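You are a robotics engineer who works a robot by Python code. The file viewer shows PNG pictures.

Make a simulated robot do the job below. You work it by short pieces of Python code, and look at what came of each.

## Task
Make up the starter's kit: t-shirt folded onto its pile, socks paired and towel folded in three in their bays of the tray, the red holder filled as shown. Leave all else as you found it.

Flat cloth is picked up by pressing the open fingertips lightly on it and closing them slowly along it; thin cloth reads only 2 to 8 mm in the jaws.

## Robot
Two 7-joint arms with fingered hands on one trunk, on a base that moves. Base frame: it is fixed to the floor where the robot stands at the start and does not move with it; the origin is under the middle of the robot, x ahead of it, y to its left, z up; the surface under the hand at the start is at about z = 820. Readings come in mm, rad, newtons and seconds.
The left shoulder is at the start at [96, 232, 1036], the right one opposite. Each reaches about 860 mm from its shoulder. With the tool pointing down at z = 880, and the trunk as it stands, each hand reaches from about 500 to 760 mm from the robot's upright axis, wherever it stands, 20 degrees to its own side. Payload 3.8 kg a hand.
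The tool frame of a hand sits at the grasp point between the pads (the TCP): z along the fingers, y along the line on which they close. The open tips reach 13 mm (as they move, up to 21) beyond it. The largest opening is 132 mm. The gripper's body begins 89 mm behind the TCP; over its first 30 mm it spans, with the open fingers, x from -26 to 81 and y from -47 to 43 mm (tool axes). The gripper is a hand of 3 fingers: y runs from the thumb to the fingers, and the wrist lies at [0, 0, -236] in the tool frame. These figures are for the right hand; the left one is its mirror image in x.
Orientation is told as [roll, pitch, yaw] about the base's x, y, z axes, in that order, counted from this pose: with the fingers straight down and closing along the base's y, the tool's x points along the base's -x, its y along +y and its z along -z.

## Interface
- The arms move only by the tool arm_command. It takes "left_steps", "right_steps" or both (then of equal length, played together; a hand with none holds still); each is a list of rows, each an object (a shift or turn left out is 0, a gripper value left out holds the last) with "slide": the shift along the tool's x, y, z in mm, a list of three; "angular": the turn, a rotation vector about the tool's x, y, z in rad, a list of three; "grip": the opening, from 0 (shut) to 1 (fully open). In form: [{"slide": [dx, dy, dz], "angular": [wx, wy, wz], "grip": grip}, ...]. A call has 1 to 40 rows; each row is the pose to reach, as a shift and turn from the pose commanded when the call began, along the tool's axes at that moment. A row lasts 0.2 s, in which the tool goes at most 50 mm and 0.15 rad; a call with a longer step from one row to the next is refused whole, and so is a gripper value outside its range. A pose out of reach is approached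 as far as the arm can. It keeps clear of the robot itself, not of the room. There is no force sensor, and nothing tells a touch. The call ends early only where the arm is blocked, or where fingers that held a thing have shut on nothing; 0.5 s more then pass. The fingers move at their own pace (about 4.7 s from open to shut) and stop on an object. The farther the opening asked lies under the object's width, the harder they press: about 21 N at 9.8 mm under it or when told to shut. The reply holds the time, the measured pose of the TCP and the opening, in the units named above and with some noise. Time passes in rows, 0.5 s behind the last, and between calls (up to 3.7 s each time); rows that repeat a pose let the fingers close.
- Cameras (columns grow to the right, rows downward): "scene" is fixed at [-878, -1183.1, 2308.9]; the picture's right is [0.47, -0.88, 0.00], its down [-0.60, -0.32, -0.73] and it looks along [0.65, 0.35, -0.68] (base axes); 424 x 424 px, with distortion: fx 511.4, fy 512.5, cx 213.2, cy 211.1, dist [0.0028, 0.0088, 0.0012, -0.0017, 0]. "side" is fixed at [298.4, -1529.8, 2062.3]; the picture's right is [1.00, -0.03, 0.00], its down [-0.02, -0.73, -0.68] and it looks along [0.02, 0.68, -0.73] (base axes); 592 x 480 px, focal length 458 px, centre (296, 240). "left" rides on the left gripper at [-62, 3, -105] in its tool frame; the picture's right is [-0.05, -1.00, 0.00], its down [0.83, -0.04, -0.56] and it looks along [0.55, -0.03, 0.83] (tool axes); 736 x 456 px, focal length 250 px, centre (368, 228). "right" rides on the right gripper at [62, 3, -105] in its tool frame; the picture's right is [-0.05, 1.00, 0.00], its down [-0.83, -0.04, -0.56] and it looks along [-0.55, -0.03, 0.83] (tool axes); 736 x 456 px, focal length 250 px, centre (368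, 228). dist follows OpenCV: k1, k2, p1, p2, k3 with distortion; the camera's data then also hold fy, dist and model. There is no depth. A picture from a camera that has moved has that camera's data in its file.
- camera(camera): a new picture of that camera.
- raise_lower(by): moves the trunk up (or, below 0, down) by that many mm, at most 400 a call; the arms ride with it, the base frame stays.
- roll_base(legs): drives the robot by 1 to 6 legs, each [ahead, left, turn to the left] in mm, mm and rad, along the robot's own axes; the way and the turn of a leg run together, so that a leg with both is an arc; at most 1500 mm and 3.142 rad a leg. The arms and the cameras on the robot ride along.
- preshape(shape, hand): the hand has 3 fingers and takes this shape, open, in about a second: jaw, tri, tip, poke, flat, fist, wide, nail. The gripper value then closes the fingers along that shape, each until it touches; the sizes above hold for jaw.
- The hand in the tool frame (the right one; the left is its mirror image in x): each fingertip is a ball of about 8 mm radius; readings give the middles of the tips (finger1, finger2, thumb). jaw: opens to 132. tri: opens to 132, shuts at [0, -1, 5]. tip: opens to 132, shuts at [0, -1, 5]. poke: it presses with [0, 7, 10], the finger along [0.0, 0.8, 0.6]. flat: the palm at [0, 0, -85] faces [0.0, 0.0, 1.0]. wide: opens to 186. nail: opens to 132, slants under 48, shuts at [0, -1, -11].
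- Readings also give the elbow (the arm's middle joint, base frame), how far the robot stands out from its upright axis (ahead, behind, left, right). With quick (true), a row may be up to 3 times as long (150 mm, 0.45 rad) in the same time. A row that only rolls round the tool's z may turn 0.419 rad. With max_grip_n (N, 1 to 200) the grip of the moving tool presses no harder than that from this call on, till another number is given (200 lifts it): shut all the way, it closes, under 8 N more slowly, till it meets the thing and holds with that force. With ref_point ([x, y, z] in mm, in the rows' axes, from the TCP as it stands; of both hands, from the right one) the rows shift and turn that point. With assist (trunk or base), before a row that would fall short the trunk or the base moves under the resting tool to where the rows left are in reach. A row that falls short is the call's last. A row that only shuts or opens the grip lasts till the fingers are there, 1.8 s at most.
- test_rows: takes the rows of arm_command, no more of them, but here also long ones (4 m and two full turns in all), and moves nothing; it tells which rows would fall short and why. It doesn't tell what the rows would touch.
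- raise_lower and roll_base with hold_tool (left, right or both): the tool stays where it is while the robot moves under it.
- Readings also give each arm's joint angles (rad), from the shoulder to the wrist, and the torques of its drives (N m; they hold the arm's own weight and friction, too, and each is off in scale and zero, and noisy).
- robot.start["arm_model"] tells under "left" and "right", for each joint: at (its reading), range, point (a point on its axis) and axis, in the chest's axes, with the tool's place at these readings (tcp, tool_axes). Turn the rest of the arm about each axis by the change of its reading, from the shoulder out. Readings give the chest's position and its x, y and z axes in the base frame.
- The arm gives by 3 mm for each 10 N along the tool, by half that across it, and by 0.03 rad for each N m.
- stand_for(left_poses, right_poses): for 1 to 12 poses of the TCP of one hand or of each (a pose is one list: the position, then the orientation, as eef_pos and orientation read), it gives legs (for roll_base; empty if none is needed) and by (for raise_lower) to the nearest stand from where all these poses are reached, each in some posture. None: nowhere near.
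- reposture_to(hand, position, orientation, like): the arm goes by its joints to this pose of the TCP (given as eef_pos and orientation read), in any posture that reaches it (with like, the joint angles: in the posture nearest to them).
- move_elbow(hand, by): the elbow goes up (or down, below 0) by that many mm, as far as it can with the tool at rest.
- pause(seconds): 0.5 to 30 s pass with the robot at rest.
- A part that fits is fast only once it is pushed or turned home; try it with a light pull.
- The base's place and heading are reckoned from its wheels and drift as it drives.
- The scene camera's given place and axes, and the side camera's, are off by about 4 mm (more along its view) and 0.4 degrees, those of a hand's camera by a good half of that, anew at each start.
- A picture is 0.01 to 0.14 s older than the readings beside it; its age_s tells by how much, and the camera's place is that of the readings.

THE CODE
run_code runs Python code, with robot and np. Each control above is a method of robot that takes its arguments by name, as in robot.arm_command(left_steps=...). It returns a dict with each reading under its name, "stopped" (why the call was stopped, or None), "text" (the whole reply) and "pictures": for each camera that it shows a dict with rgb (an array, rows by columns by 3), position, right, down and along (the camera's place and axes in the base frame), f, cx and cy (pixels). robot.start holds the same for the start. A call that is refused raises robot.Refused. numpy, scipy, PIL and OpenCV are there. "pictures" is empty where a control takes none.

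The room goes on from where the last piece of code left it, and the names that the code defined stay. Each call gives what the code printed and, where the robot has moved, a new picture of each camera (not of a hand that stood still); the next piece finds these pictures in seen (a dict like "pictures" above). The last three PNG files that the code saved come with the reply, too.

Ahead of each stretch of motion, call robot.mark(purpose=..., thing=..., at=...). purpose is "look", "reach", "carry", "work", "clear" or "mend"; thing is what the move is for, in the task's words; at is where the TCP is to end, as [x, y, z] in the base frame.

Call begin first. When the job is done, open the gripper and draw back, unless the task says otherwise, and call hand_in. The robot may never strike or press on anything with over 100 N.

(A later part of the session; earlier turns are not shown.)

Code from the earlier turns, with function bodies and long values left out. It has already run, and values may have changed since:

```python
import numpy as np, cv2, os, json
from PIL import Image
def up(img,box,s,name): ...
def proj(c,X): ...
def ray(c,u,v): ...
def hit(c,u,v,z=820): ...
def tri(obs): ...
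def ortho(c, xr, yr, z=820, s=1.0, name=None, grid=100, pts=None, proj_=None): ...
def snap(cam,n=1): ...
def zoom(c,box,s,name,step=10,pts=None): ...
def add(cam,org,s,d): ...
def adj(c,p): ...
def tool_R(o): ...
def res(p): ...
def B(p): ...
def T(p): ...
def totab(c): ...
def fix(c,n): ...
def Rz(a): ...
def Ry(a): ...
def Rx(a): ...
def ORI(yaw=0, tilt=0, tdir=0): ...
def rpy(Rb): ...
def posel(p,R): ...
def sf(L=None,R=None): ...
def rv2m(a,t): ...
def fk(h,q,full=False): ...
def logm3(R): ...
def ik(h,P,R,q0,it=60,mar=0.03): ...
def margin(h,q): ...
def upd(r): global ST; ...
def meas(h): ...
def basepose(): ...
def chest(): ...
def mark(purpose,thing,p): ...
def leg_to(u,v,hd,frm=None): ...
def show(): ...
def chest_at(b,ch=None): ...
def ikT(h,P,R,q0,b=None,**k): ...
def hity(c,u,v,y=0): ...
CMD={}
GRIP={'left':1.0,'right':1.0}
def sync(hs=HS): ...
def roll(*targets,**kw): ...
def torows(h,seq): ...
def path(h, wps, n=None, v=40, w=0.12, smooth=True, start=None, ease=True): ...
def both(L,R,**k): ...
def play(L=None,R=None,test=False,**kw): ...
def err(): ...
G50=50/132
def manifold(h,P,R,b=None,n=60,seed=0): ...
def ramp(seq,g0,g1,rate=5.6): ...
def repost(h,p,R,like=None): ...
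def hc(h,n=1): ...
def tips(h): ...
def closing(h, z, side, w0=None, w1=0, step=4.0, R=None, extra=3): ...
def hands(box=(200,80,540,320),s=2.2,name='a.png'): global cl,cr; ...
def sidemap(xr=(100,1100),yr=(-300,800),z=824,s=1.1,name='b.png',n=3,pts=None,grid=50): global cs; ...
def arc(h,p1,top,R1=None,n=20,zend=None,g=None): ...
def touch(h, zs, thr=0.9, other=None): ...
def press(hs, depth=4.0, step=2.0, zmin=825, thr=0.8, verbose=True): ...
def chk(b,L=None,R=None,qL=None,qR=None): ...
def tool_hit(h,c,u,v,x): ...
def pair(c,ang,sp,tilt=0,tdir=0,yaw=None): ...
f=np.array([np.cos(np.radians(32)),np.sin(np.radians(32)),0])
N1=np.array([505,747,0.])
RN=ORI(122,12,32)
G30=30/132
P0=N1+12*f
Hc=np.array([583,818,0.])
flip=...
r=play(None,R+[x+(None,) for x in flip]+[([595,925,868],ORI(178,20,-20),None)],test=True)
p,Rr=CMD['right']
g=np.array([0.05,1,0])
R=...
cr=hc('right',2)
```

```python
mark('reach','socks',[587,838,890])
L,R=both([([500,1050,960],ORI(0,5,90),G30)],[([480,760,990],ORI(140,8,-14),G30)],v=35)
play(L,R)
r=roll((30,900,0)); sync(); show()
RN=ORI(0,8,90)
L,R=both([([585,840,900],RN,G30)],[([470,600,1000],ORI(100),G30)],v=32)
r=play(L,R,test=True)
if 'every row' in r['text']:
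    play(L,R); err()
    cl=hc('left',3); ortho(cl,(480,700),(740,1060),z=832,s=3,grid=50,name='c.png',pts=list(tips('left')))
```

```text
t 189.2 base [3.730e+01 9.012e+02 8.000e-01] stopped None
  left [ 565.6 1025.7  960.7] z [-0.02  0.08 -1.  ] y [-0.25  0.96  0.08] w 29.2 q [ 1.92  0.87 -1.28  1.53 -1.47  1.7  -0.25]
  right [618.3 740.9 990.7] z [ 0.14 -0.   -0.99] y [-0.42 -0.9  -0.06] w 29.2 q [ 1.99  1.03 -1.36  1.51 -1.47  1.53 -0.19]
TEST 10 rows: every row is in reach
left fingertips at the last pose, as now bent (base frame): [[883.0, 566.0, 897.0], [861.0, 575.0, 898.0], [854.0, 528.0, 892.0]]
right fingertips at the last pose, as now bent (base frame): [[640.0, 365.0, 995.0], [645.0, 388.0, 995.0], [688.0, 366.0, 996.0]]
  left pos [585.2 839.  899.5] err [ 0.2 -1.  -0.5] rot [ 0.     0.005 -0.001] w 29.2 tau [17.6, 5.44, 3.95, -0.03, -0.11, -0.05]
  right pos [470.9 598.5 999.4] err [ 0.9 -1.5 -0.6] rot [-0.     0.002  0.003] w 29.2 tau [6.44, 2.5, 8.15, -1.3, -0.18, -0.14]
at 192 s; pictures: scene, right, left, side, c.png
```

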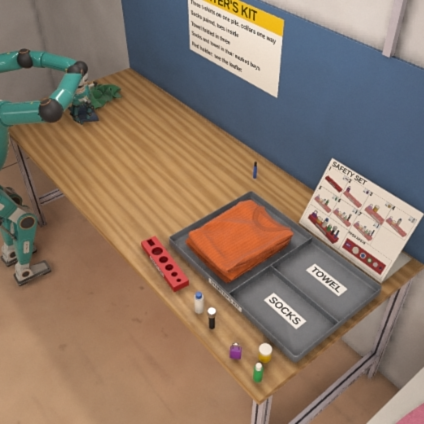

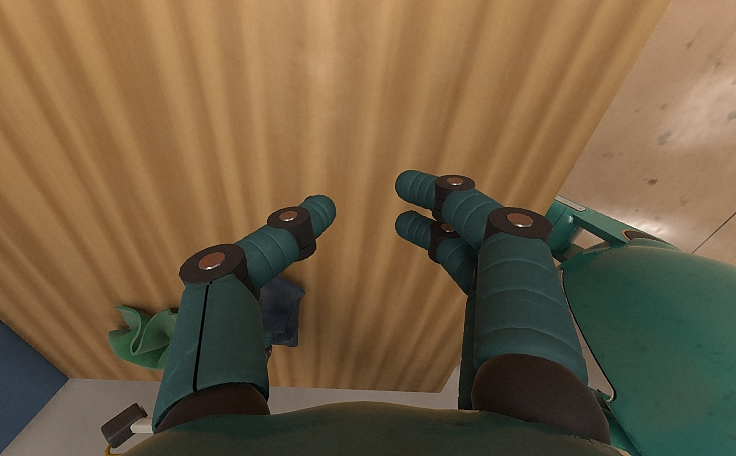

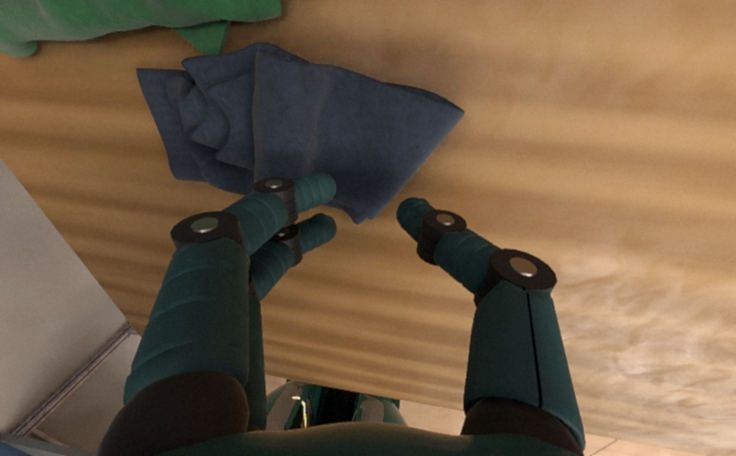

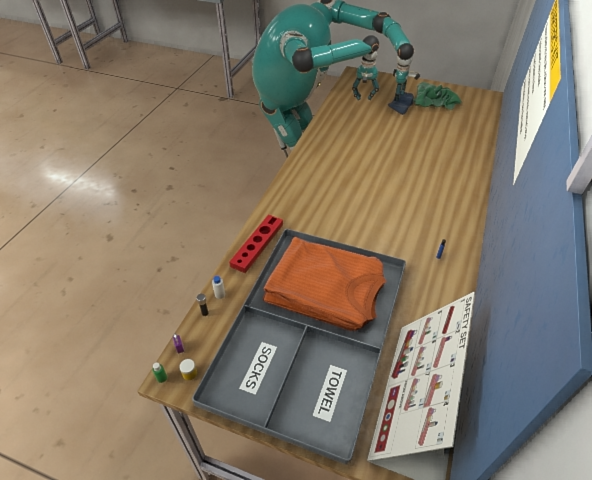

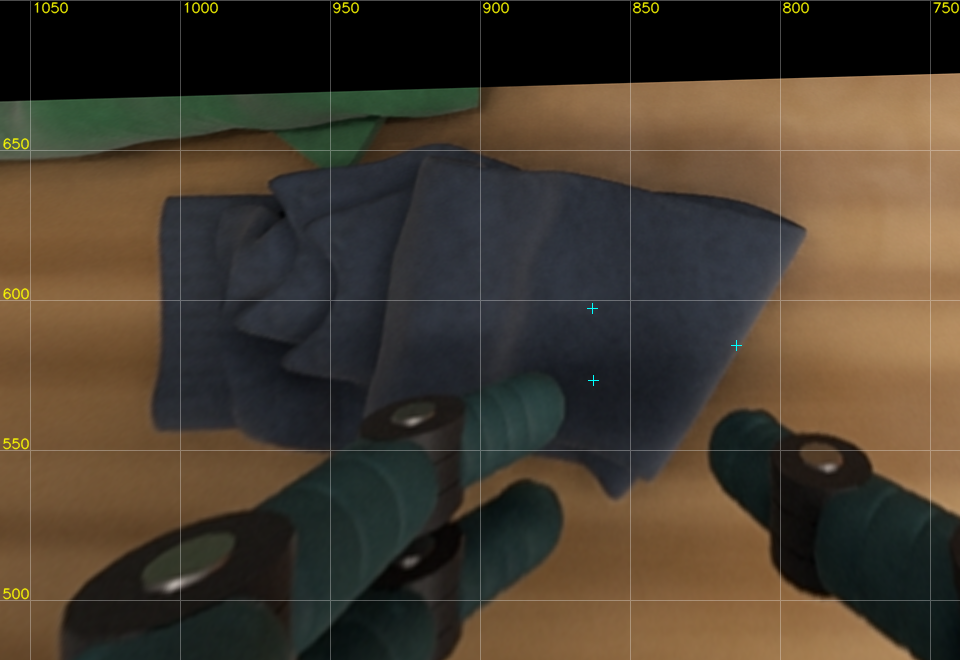

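```python
RN=ORI(-20,8,70)
mark('reach','socks',[591,827,840])
play(path('left',[([590,828,870],RN),([591,827,845],RN)],v=22))
d=press(['left'],4.0,step=4.0)
L=closing('left',CMD['left'][0][2]-1.5,1,step=4,w1=6,extra=0); L+=[(L[-1][0],L[-1][1],0)]*4
play(L); err()
mark('work','socks',[594,990,876])
flip=[([595,846,866],ORI(-18,6,70)),([595,880,905],ORI(-8,0)),([595,930,925],ORI(3,0)),([594,968,908],ORI(12,6,-90)),([594,990,878],ORI(18,12,-80))]
play(path('left',flip,v=15)); err()
cl=hc('left',2); zoom(cl,(130,30,590,330),2.5,'a.png',0); zoom(fix(snap('side',3),'side'),(330,50,450,140),8,'c.png',0);
```

```text
left 841.0 e -0.0
   left 837.0 e 2.9
   left 835.9 e 3.6
  left pos [595.2 835.2 838.8] err [ 0.2 -3.   4.4] rot [-0.    -0.002  0.   ] w 11.5 tau [12.68, 4.98, 1.38, 0.21, -0.05, 0.06]
  right pos [469.9 598.6 999.8] err [-0.1 -1.4 -0.2] rot [-0.     0.     0.001] w 29.2 tau [6.28, 1.65, 8.18, -1.37, -0.17, -0.06]
  left pos [593.5 989.  877.3] err [-0.5 -1.  -0.7] rot [ 0.006  0.001 -0.002] w 4.3 tau [16.14, 6.14, 5.73, 0.83, 0.01, -0.36]
  right pos [470.5 598.7 999.7] err [ 0.5 -1.3 -0.3] rot [-0.     0.     0.001] w 29.2 tau [6.3, 1.74, 8.16, -1.32, -0.2, -0.09]
at 202 s; pictures: scene, left, side, a.png, c.png
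```

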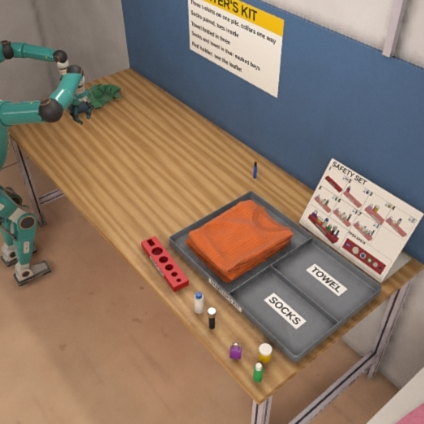

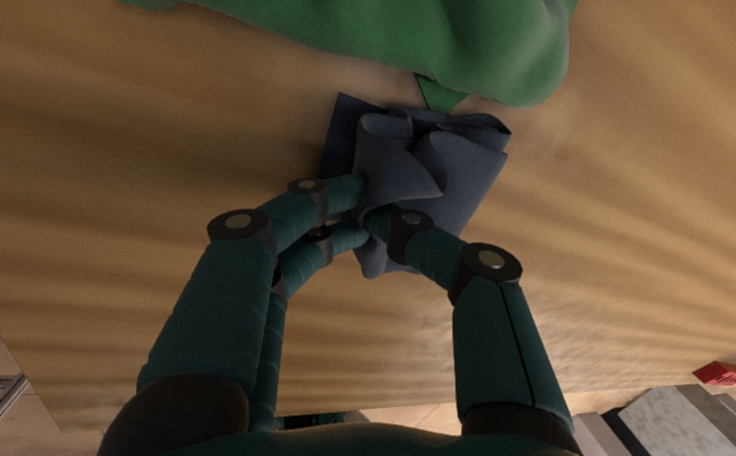

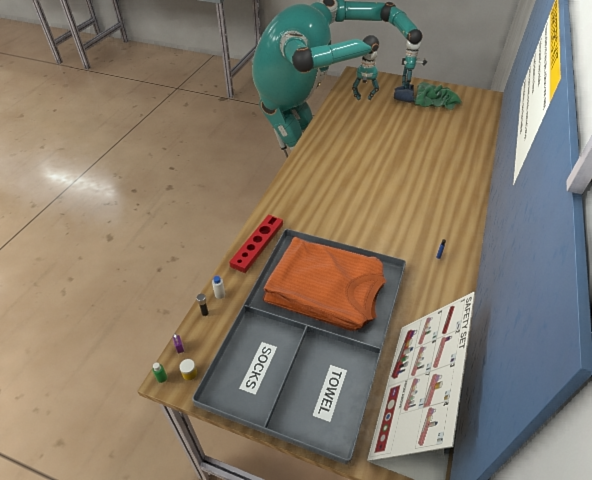

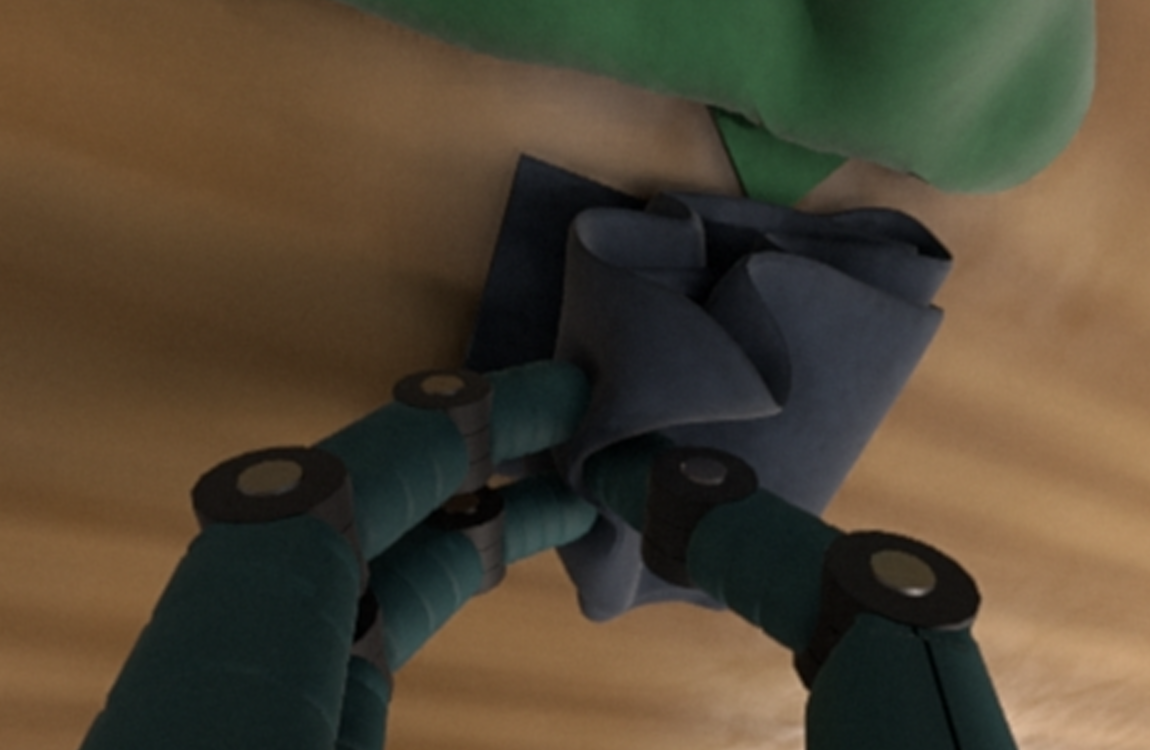

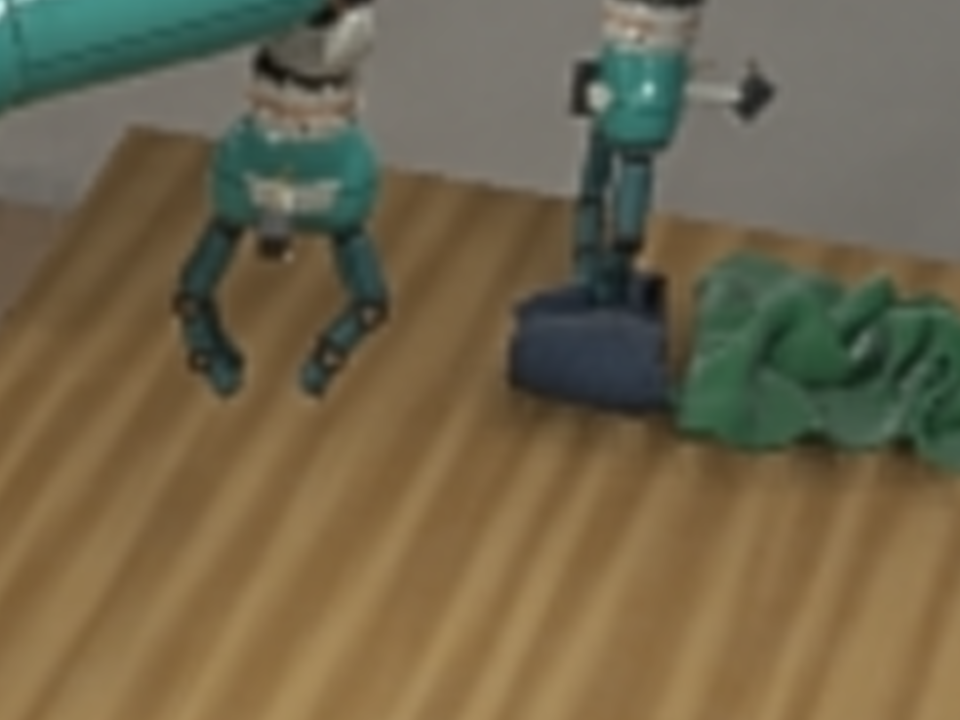

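```python
p,Rl=CMD['left']; GRIP['left']=5/132; g=np.array([0.0,1,0])
L=[(p+g*d+[0,0,z],Rl,w/132) for d,z,w in [(2,0,10),(6,-1,15),(12,-2,20),(20,-3,25),(30,-4,30),(41,-4,33),(52,-3,35),(60,4,36),(58,26,38),(35,52,42),(0,66,46),(-25,68,46)]]
mark('clear','socks',L[-1][0])
play(L); err()
cl=hc('left',3); zoom(cl,(150,30,610,330),2.5,'a.png',0); zoom(fix(snap('side',3),'side'),(350,60,450,130),10,'b.png',0)
zoom(fix(snap('scene',3),'scene'),(50,80,130,140),12,'c.png',0);
```

```text
left pos [593.6 963.5 945.2] err [-0.4 -1.5 -0.8] rot [ 0.002  0.005 -0.001] w 44.6 tau [17.15, 5.86, 6.19, 1.02, -0.03, -0.31]
  right pos [470.5 598.9 999.6] err [ 0.5 -1.1 -0.4] rot [-0.     0.     0.003] w 29.2 tau [6.22, 2.12, 8.19, -1.27, -0.14, -0.15]
at 205 s; pictures: scene, left, side, a.png, b.png, c.png
```

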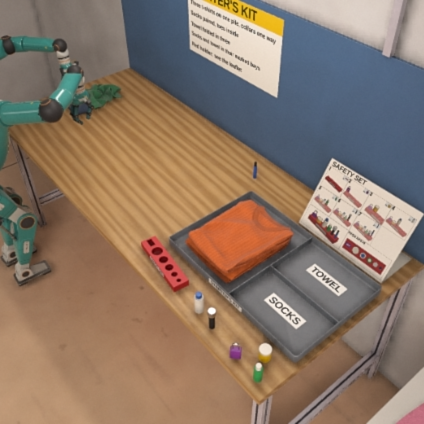

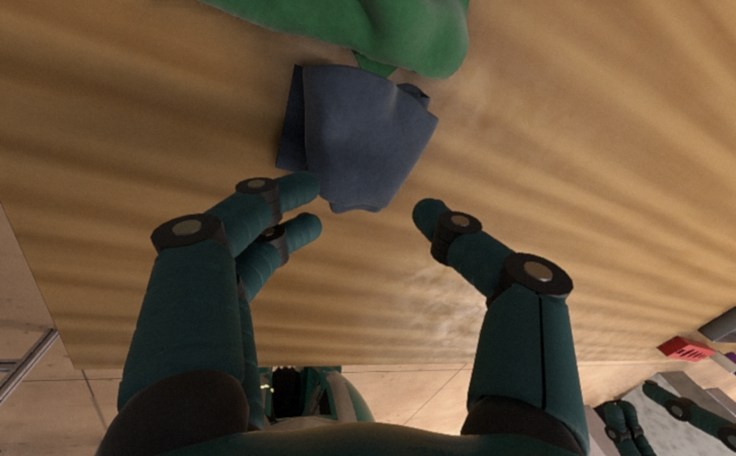

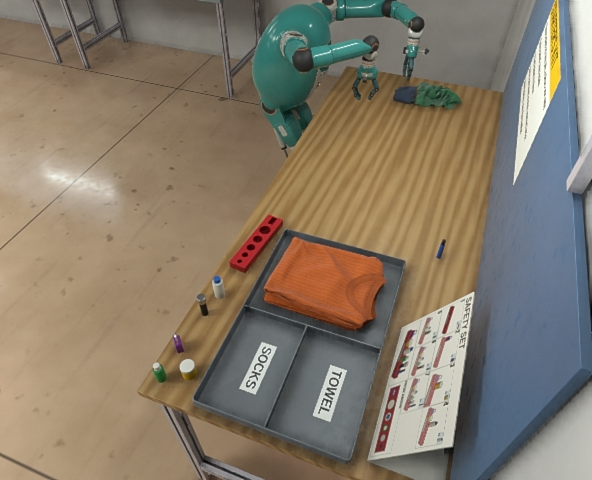

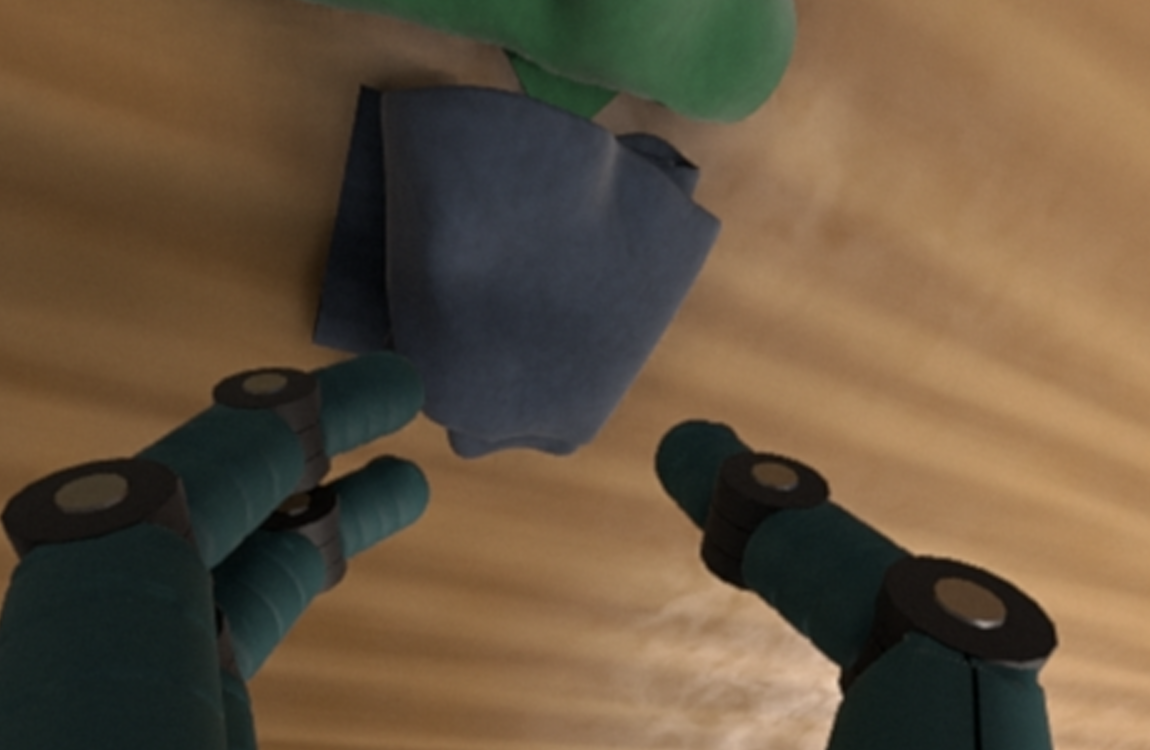

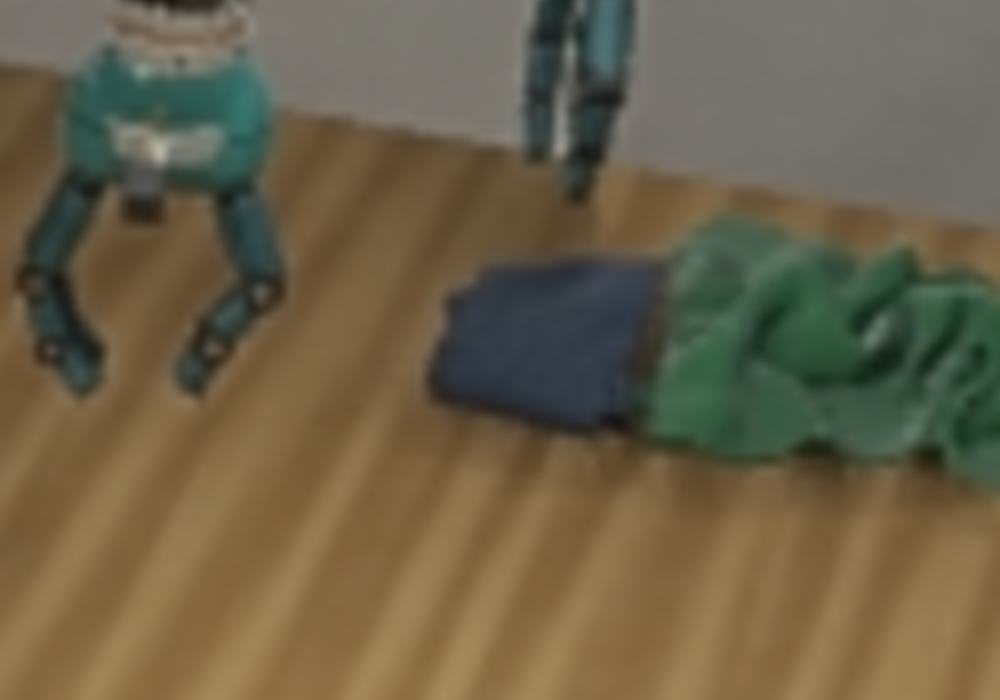

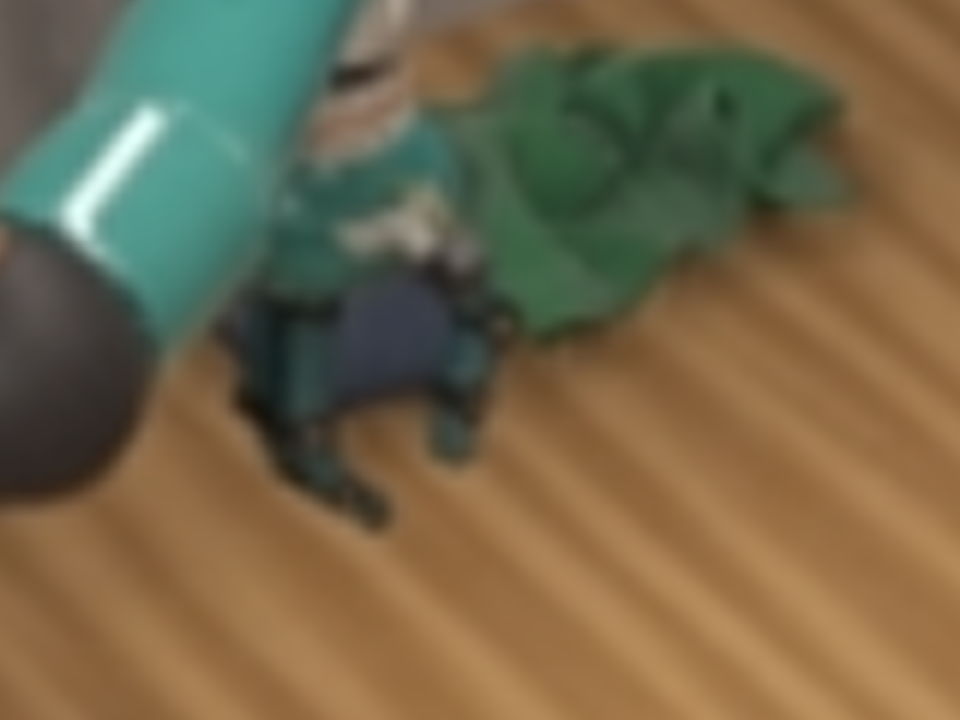

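```python
cr=hc('right',3)
a=ortho(cl,(510,680),(880,1060),z=826,s=4,grid=20); b=ortho(cl,(510,680),(880,1060),z=850,s=4,grid=20)
Image.fromarray(np.hstack([a,b])).save('a.png')
zoom(cr,(200,240,360,400),6,'b.png',10)
sd=fix(snap('side',3),'side'); sdo=dict(sd); sdo['position']=sd['position']+np.array([-6,34,0])
print(tri([(cl,150+383/2.5,30+93/2.5),(sdo,350+66,60+26.3)]))
print(tri([(cl,150+720/2.5,30+222/2.5),(sdo,350+60,60+41)]))
```

```text
(array([ 641.31625419, 1004.75937959,  871.55104093]), array([4.4, 4.4]))
(array([639.21286166, 896.90898035, 845.22606498]), array([1.4, 1.4]))
at 205 s; pictures: a.png, b.png
```

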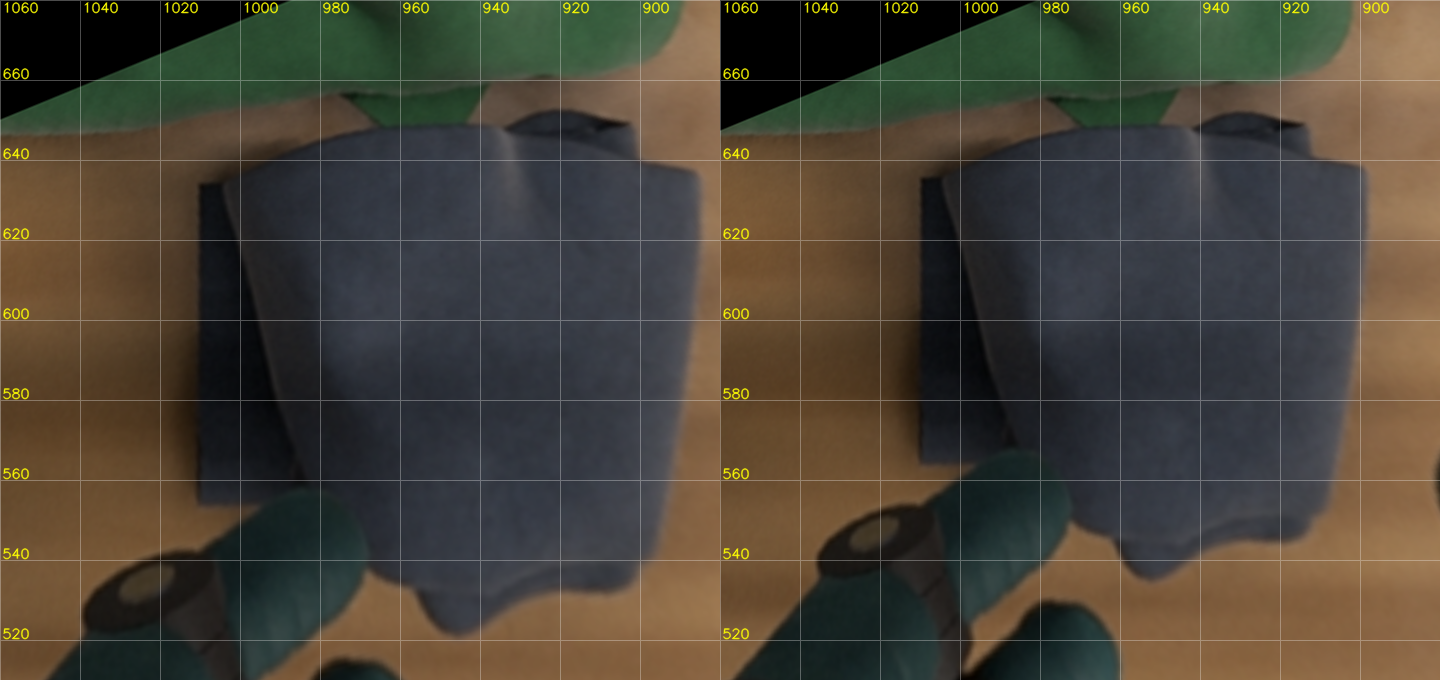

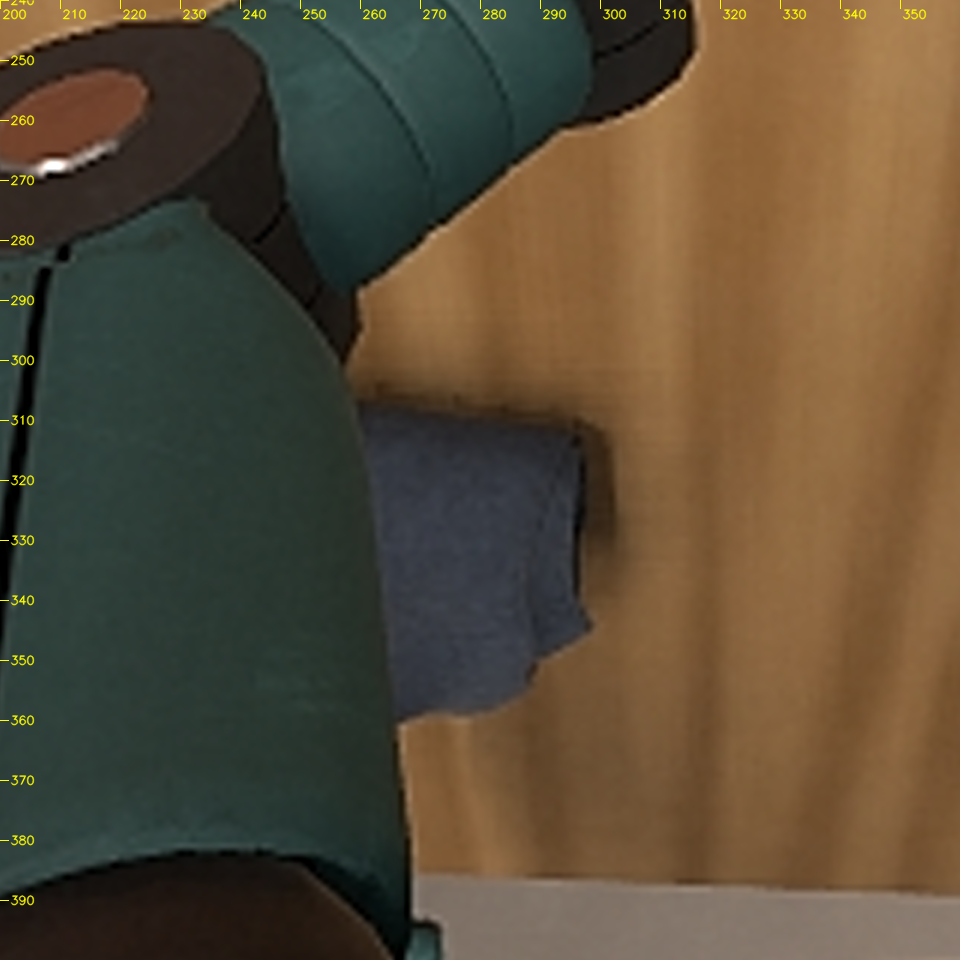

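```python
RN=ORI(-4,18,86); G42=42/132
mark('reach','socks',[596,919,846])
L=path('left',[([596,925,905],RN,G42),([596,919,856],RN)],v=24)
r=play(L+[([596,919,835],RN,None)],test=True)
if 'every row' in r['text']:
    play(L)
    d=press(['left'],4.0,step=4.0); err()
    cl=hc('left',2); zoom(cl,(200,60,540,320),2.5,'b.png',0)
    L=closing('left',CMD['left'][0][2]-1,0.7,step=4,w1=16,extra=0); L+=[(L[-1][0],L[-1][1],0)]*5
    play(L); err()
    mark('carry','socks',[520,960,1000])
    p=CMD['left'][0]
    play(path('left',[(p+[0,3,30],),(p+[-5,15,90],ORI(0,5,90)),([530,960,1000],ORI(0))],v=24)); err()
    cl=hc('left',2); zoom(cl,(150,30,590,330),2.5,'a.png',0); zoom(fix(snap('side',3),'side'),(350,30,450,130),8,'c.png',0)
```

```text
TEST 11 rows: every row is in reach
left fingertips at the last pose, as now bent (base frame): [[928.0, 640.0, 839.0], [907.0, 651.0, 838.0], [890.0, 592.0, 821.0]]
   left 852.0 e -0.2
   left 848.0 e 0.3
   left 844.0 e 1.5
   left 841.5 e 3.2
   left 840.7 e 3.8
  left pos [595.6 917.5 844.5] err [-0.4 -1.5  3.8] rot [-0.003  0.     0.001] w 43.6 tau [13.19, 3.99, 2.27, 0.49, 0.32, -0.52]
  right pos [469.9 598.7 999.8] err [-0.1 -1.3 -0.2] rot [-0.     0.     0.001] w 29.2 tau [6.4, 1.92, 8.02, -1.44, -0.19, -0.1]
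  left pos [596.6 925.6 845.2] err [-0.  -2.   5.5] rot [ 0.003 -0.004  0.   ] w 19.8 tau [11.48, 3.59, 1.97, 0.25, 0.5, -0.69]
  right pos [469.9 598.9 999.8] err [-0.1 -1.1 -0.2] rot [-0.     0.     0.001] w 29.2 tau [6.17, 1.81, 8.31, -1.54, -0.14, -0.05]
  left pos [530.  959.3 999.6] err [ 0.  -0.7 -0.4] rot [0.002 0.    0.001] w 16.9 tau [16.13, 4.94, 5.72, -0.55, 0.03, -0.08]
  right pos [470.6 598.9 999.8] err [ 0.6 -1.1 -0.2] rot [-0.     0.     0.001] w 29.2 tau [6.32, 1.97, 8.33, -1.22, -0.2, -0.11]
at 216 s; pictures: scene, left, side, b.png, a.png, c.png
```

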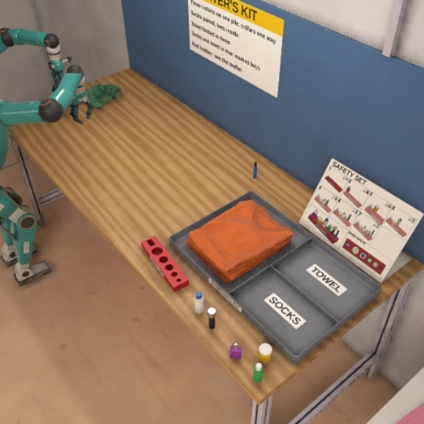

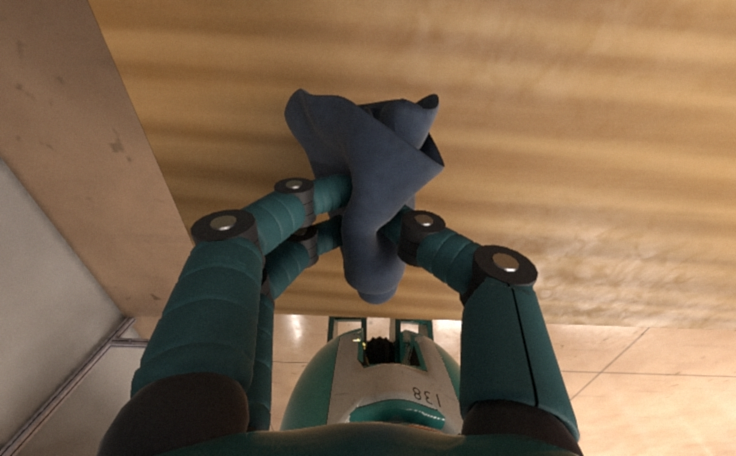

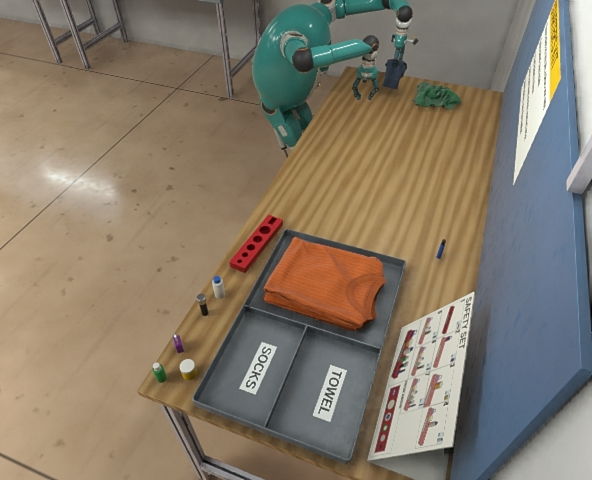

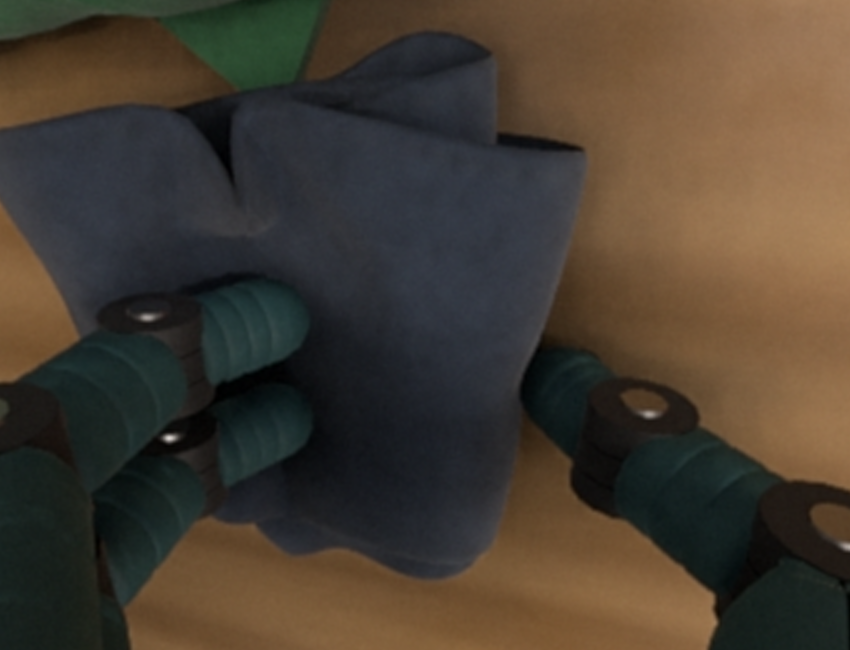

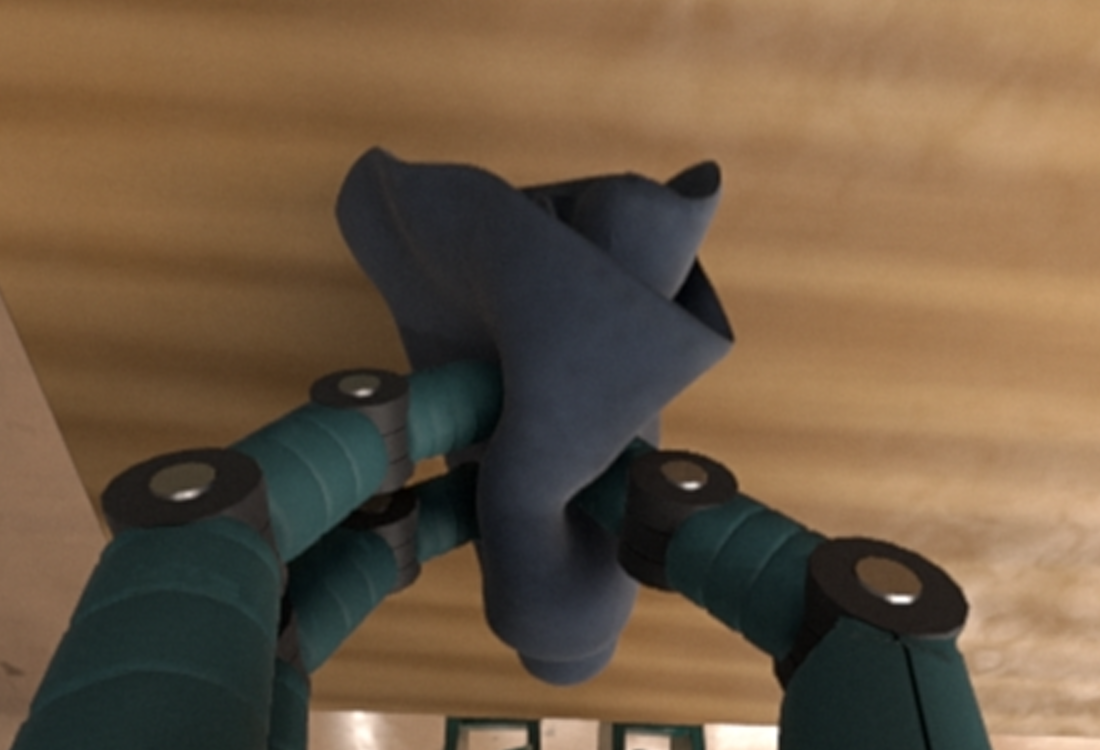

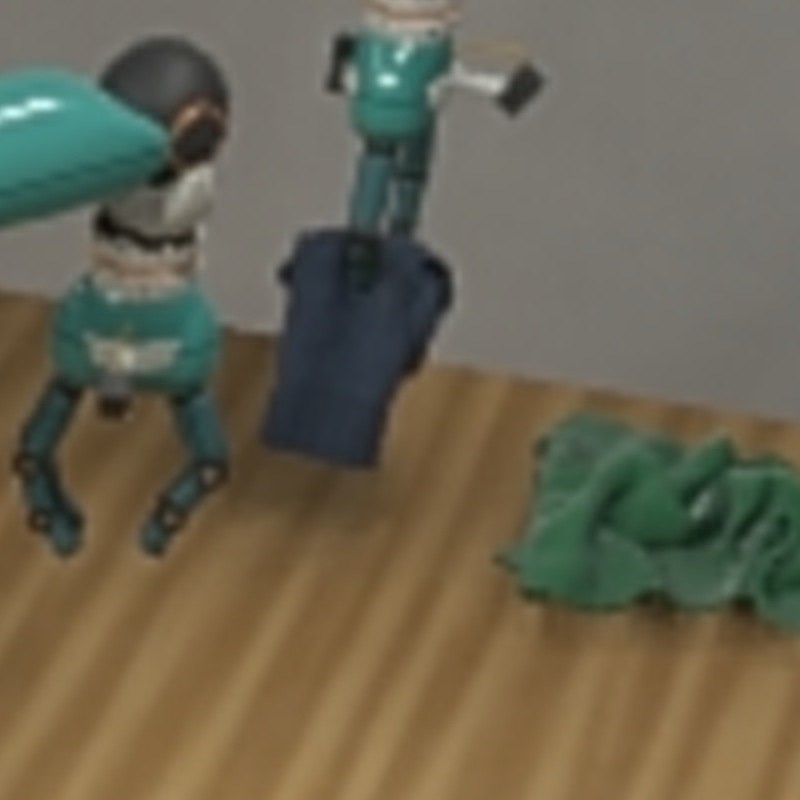

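```python
cr=hc('right',3); zoom(cr,(150,250,400,456),4,'a.png',10)
mark('carry','socks',[500,-735,1020])
L,R=both([([530,900,1040],ORI(25))],[([400,640,1030],ORI(90),G50)],v=30)
play(L,R)
r=roll((20,-720,0)); sync(); show()
zoom(fix(snap('side',3),'side'),(220,230,330,400),6,'b.png',0);zoom(fix(snap('scene',3),'scene'),(220,200,340,340),7,'c.png',0);
```

```text
Traceback (most recent call last):
  File "code66", line 6, in <module>
    r=roll((20,-720,0)); sync(); show()
  File "code12", line 9, in roll
    r=upd(robot.roll_base(legs=legs,**kw)); b1=basepose()
          ~~~~~~~~~~~~~~~^^^^^^^^^^^^^^^^
Refused: -1618.252048285404 is not a number from -1500 to 1500
at 218 s; pictures: scene, right, left, side, a.png
```

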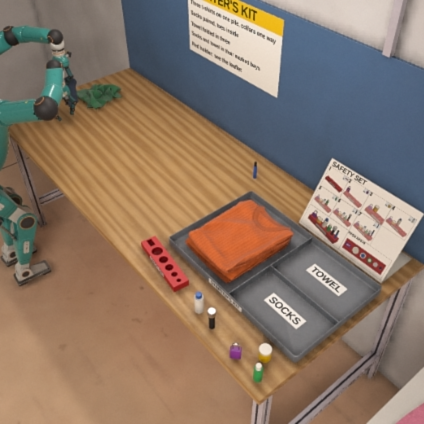

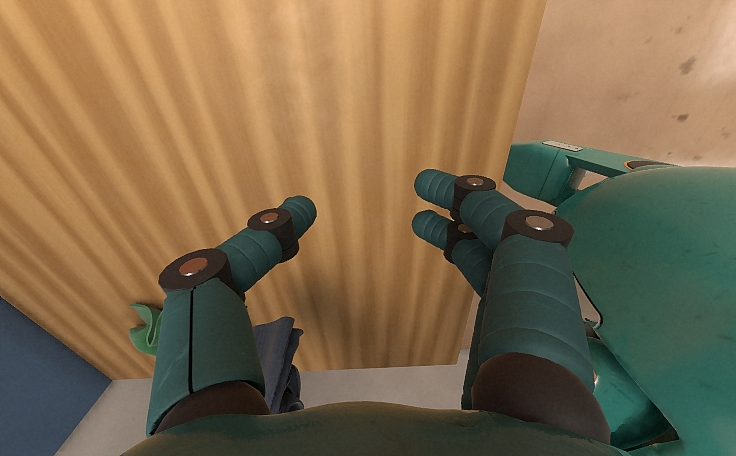

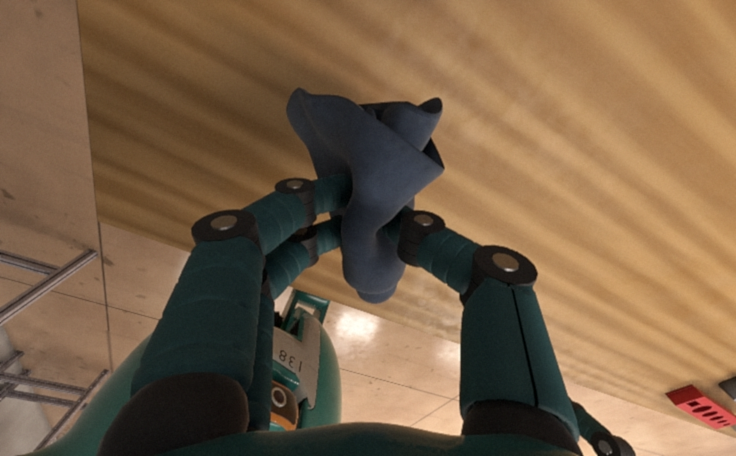

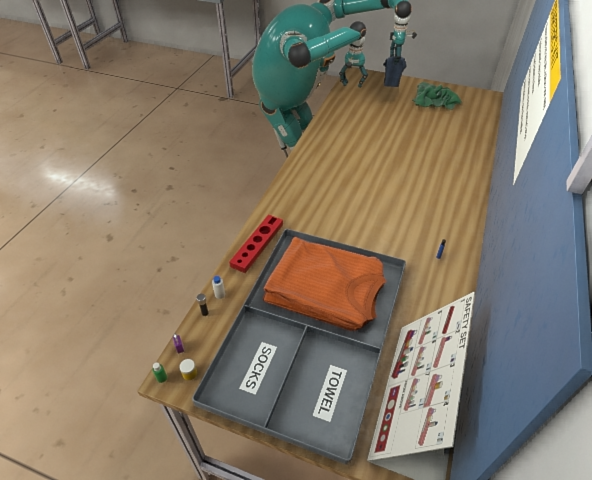

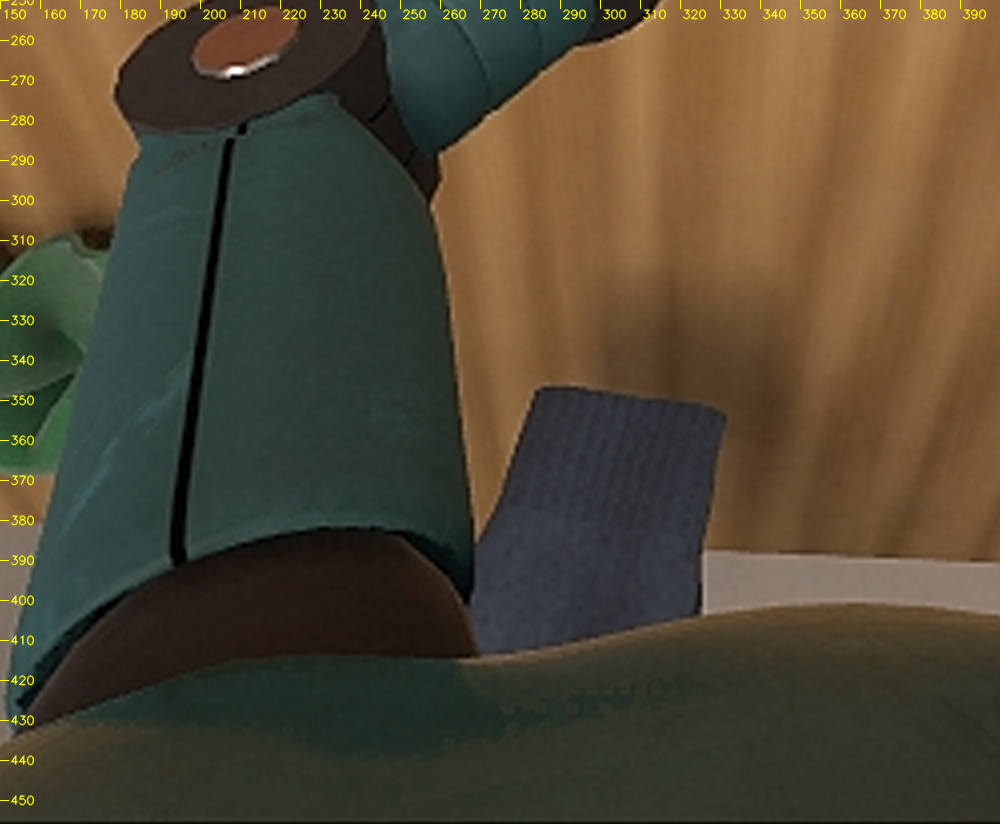

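```python
cr=hc('right',6); im=zoom(cr,(235,300,325,425),9,None,10); im=np.clip(im.astype(float)*1.7,0,255).astype(np.uint8); Image.fromarray(im).save('a.png')
```

```text
at 219 s; pictures: a.png
```

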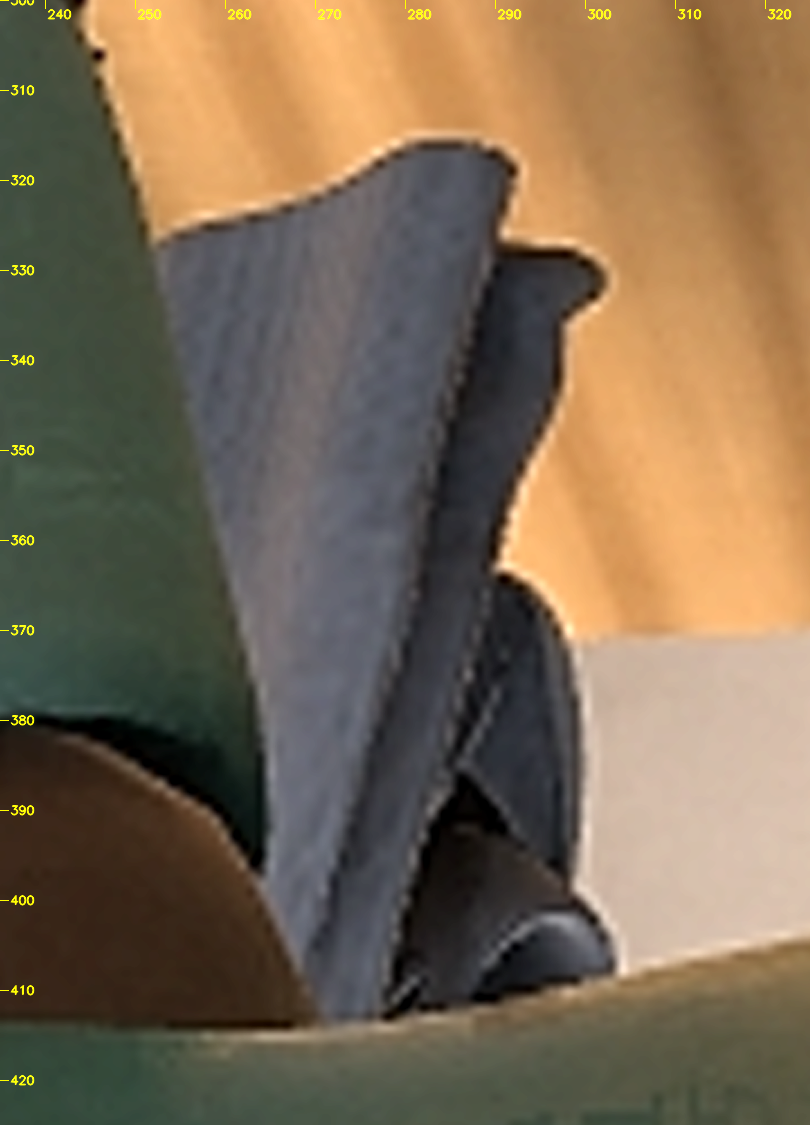

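```python
mark('carry','socks',[510,-725,1040])
r=roll((25,100,0),(20,-700,0)); sync(); show()
def bright(im,k=1.6): return np.clip(im.astype(float)*k,0,255).astype(np.uint8)
sd=fix(snap('side',4),'side');sc=fix(snap('scene',4),'scene')
Image.fromarray(bright(zoom(sd,(220,230,330,400),6,None,0,pts=list(tips('left'))))).save('b.png');Image.fromarray(bright(zoom(sc,(220,200,340,340),7,None,0))).save('c.png')
cl=hc('left',2);cr=hc('right',2)
a=ortho(cl,(350,650),(-930,-530),z=828,s=1.8,grid=50); b=ortho(cr,(350,650),(-930,-530),z=828,s=1.8,grid=50)
Image.fromarray(np.hstack([a,b])).save('a.png')
```

```text
t 232.7 base [  20.3 -722.9    0.9] stopped None
  left [ 515.2 -719.3 1039.1] z [-0.  0. -1.] y [-0.43  0.91  0.  ] w 16.9 q [ 2.11  0.66 -1.23  1.43 -1.34  1.73  0.13]
  right [ 386.1 -980.  1029.4] z [ 0.  0. -1.] y [-1. -0. -0.] w 48.6 q [ 2.06  1.65 -1.3   2.26 -1.14  1.61  1.09]
at 234 s; pictures: scene, right, left, side, b.png, c.png, a.png
```

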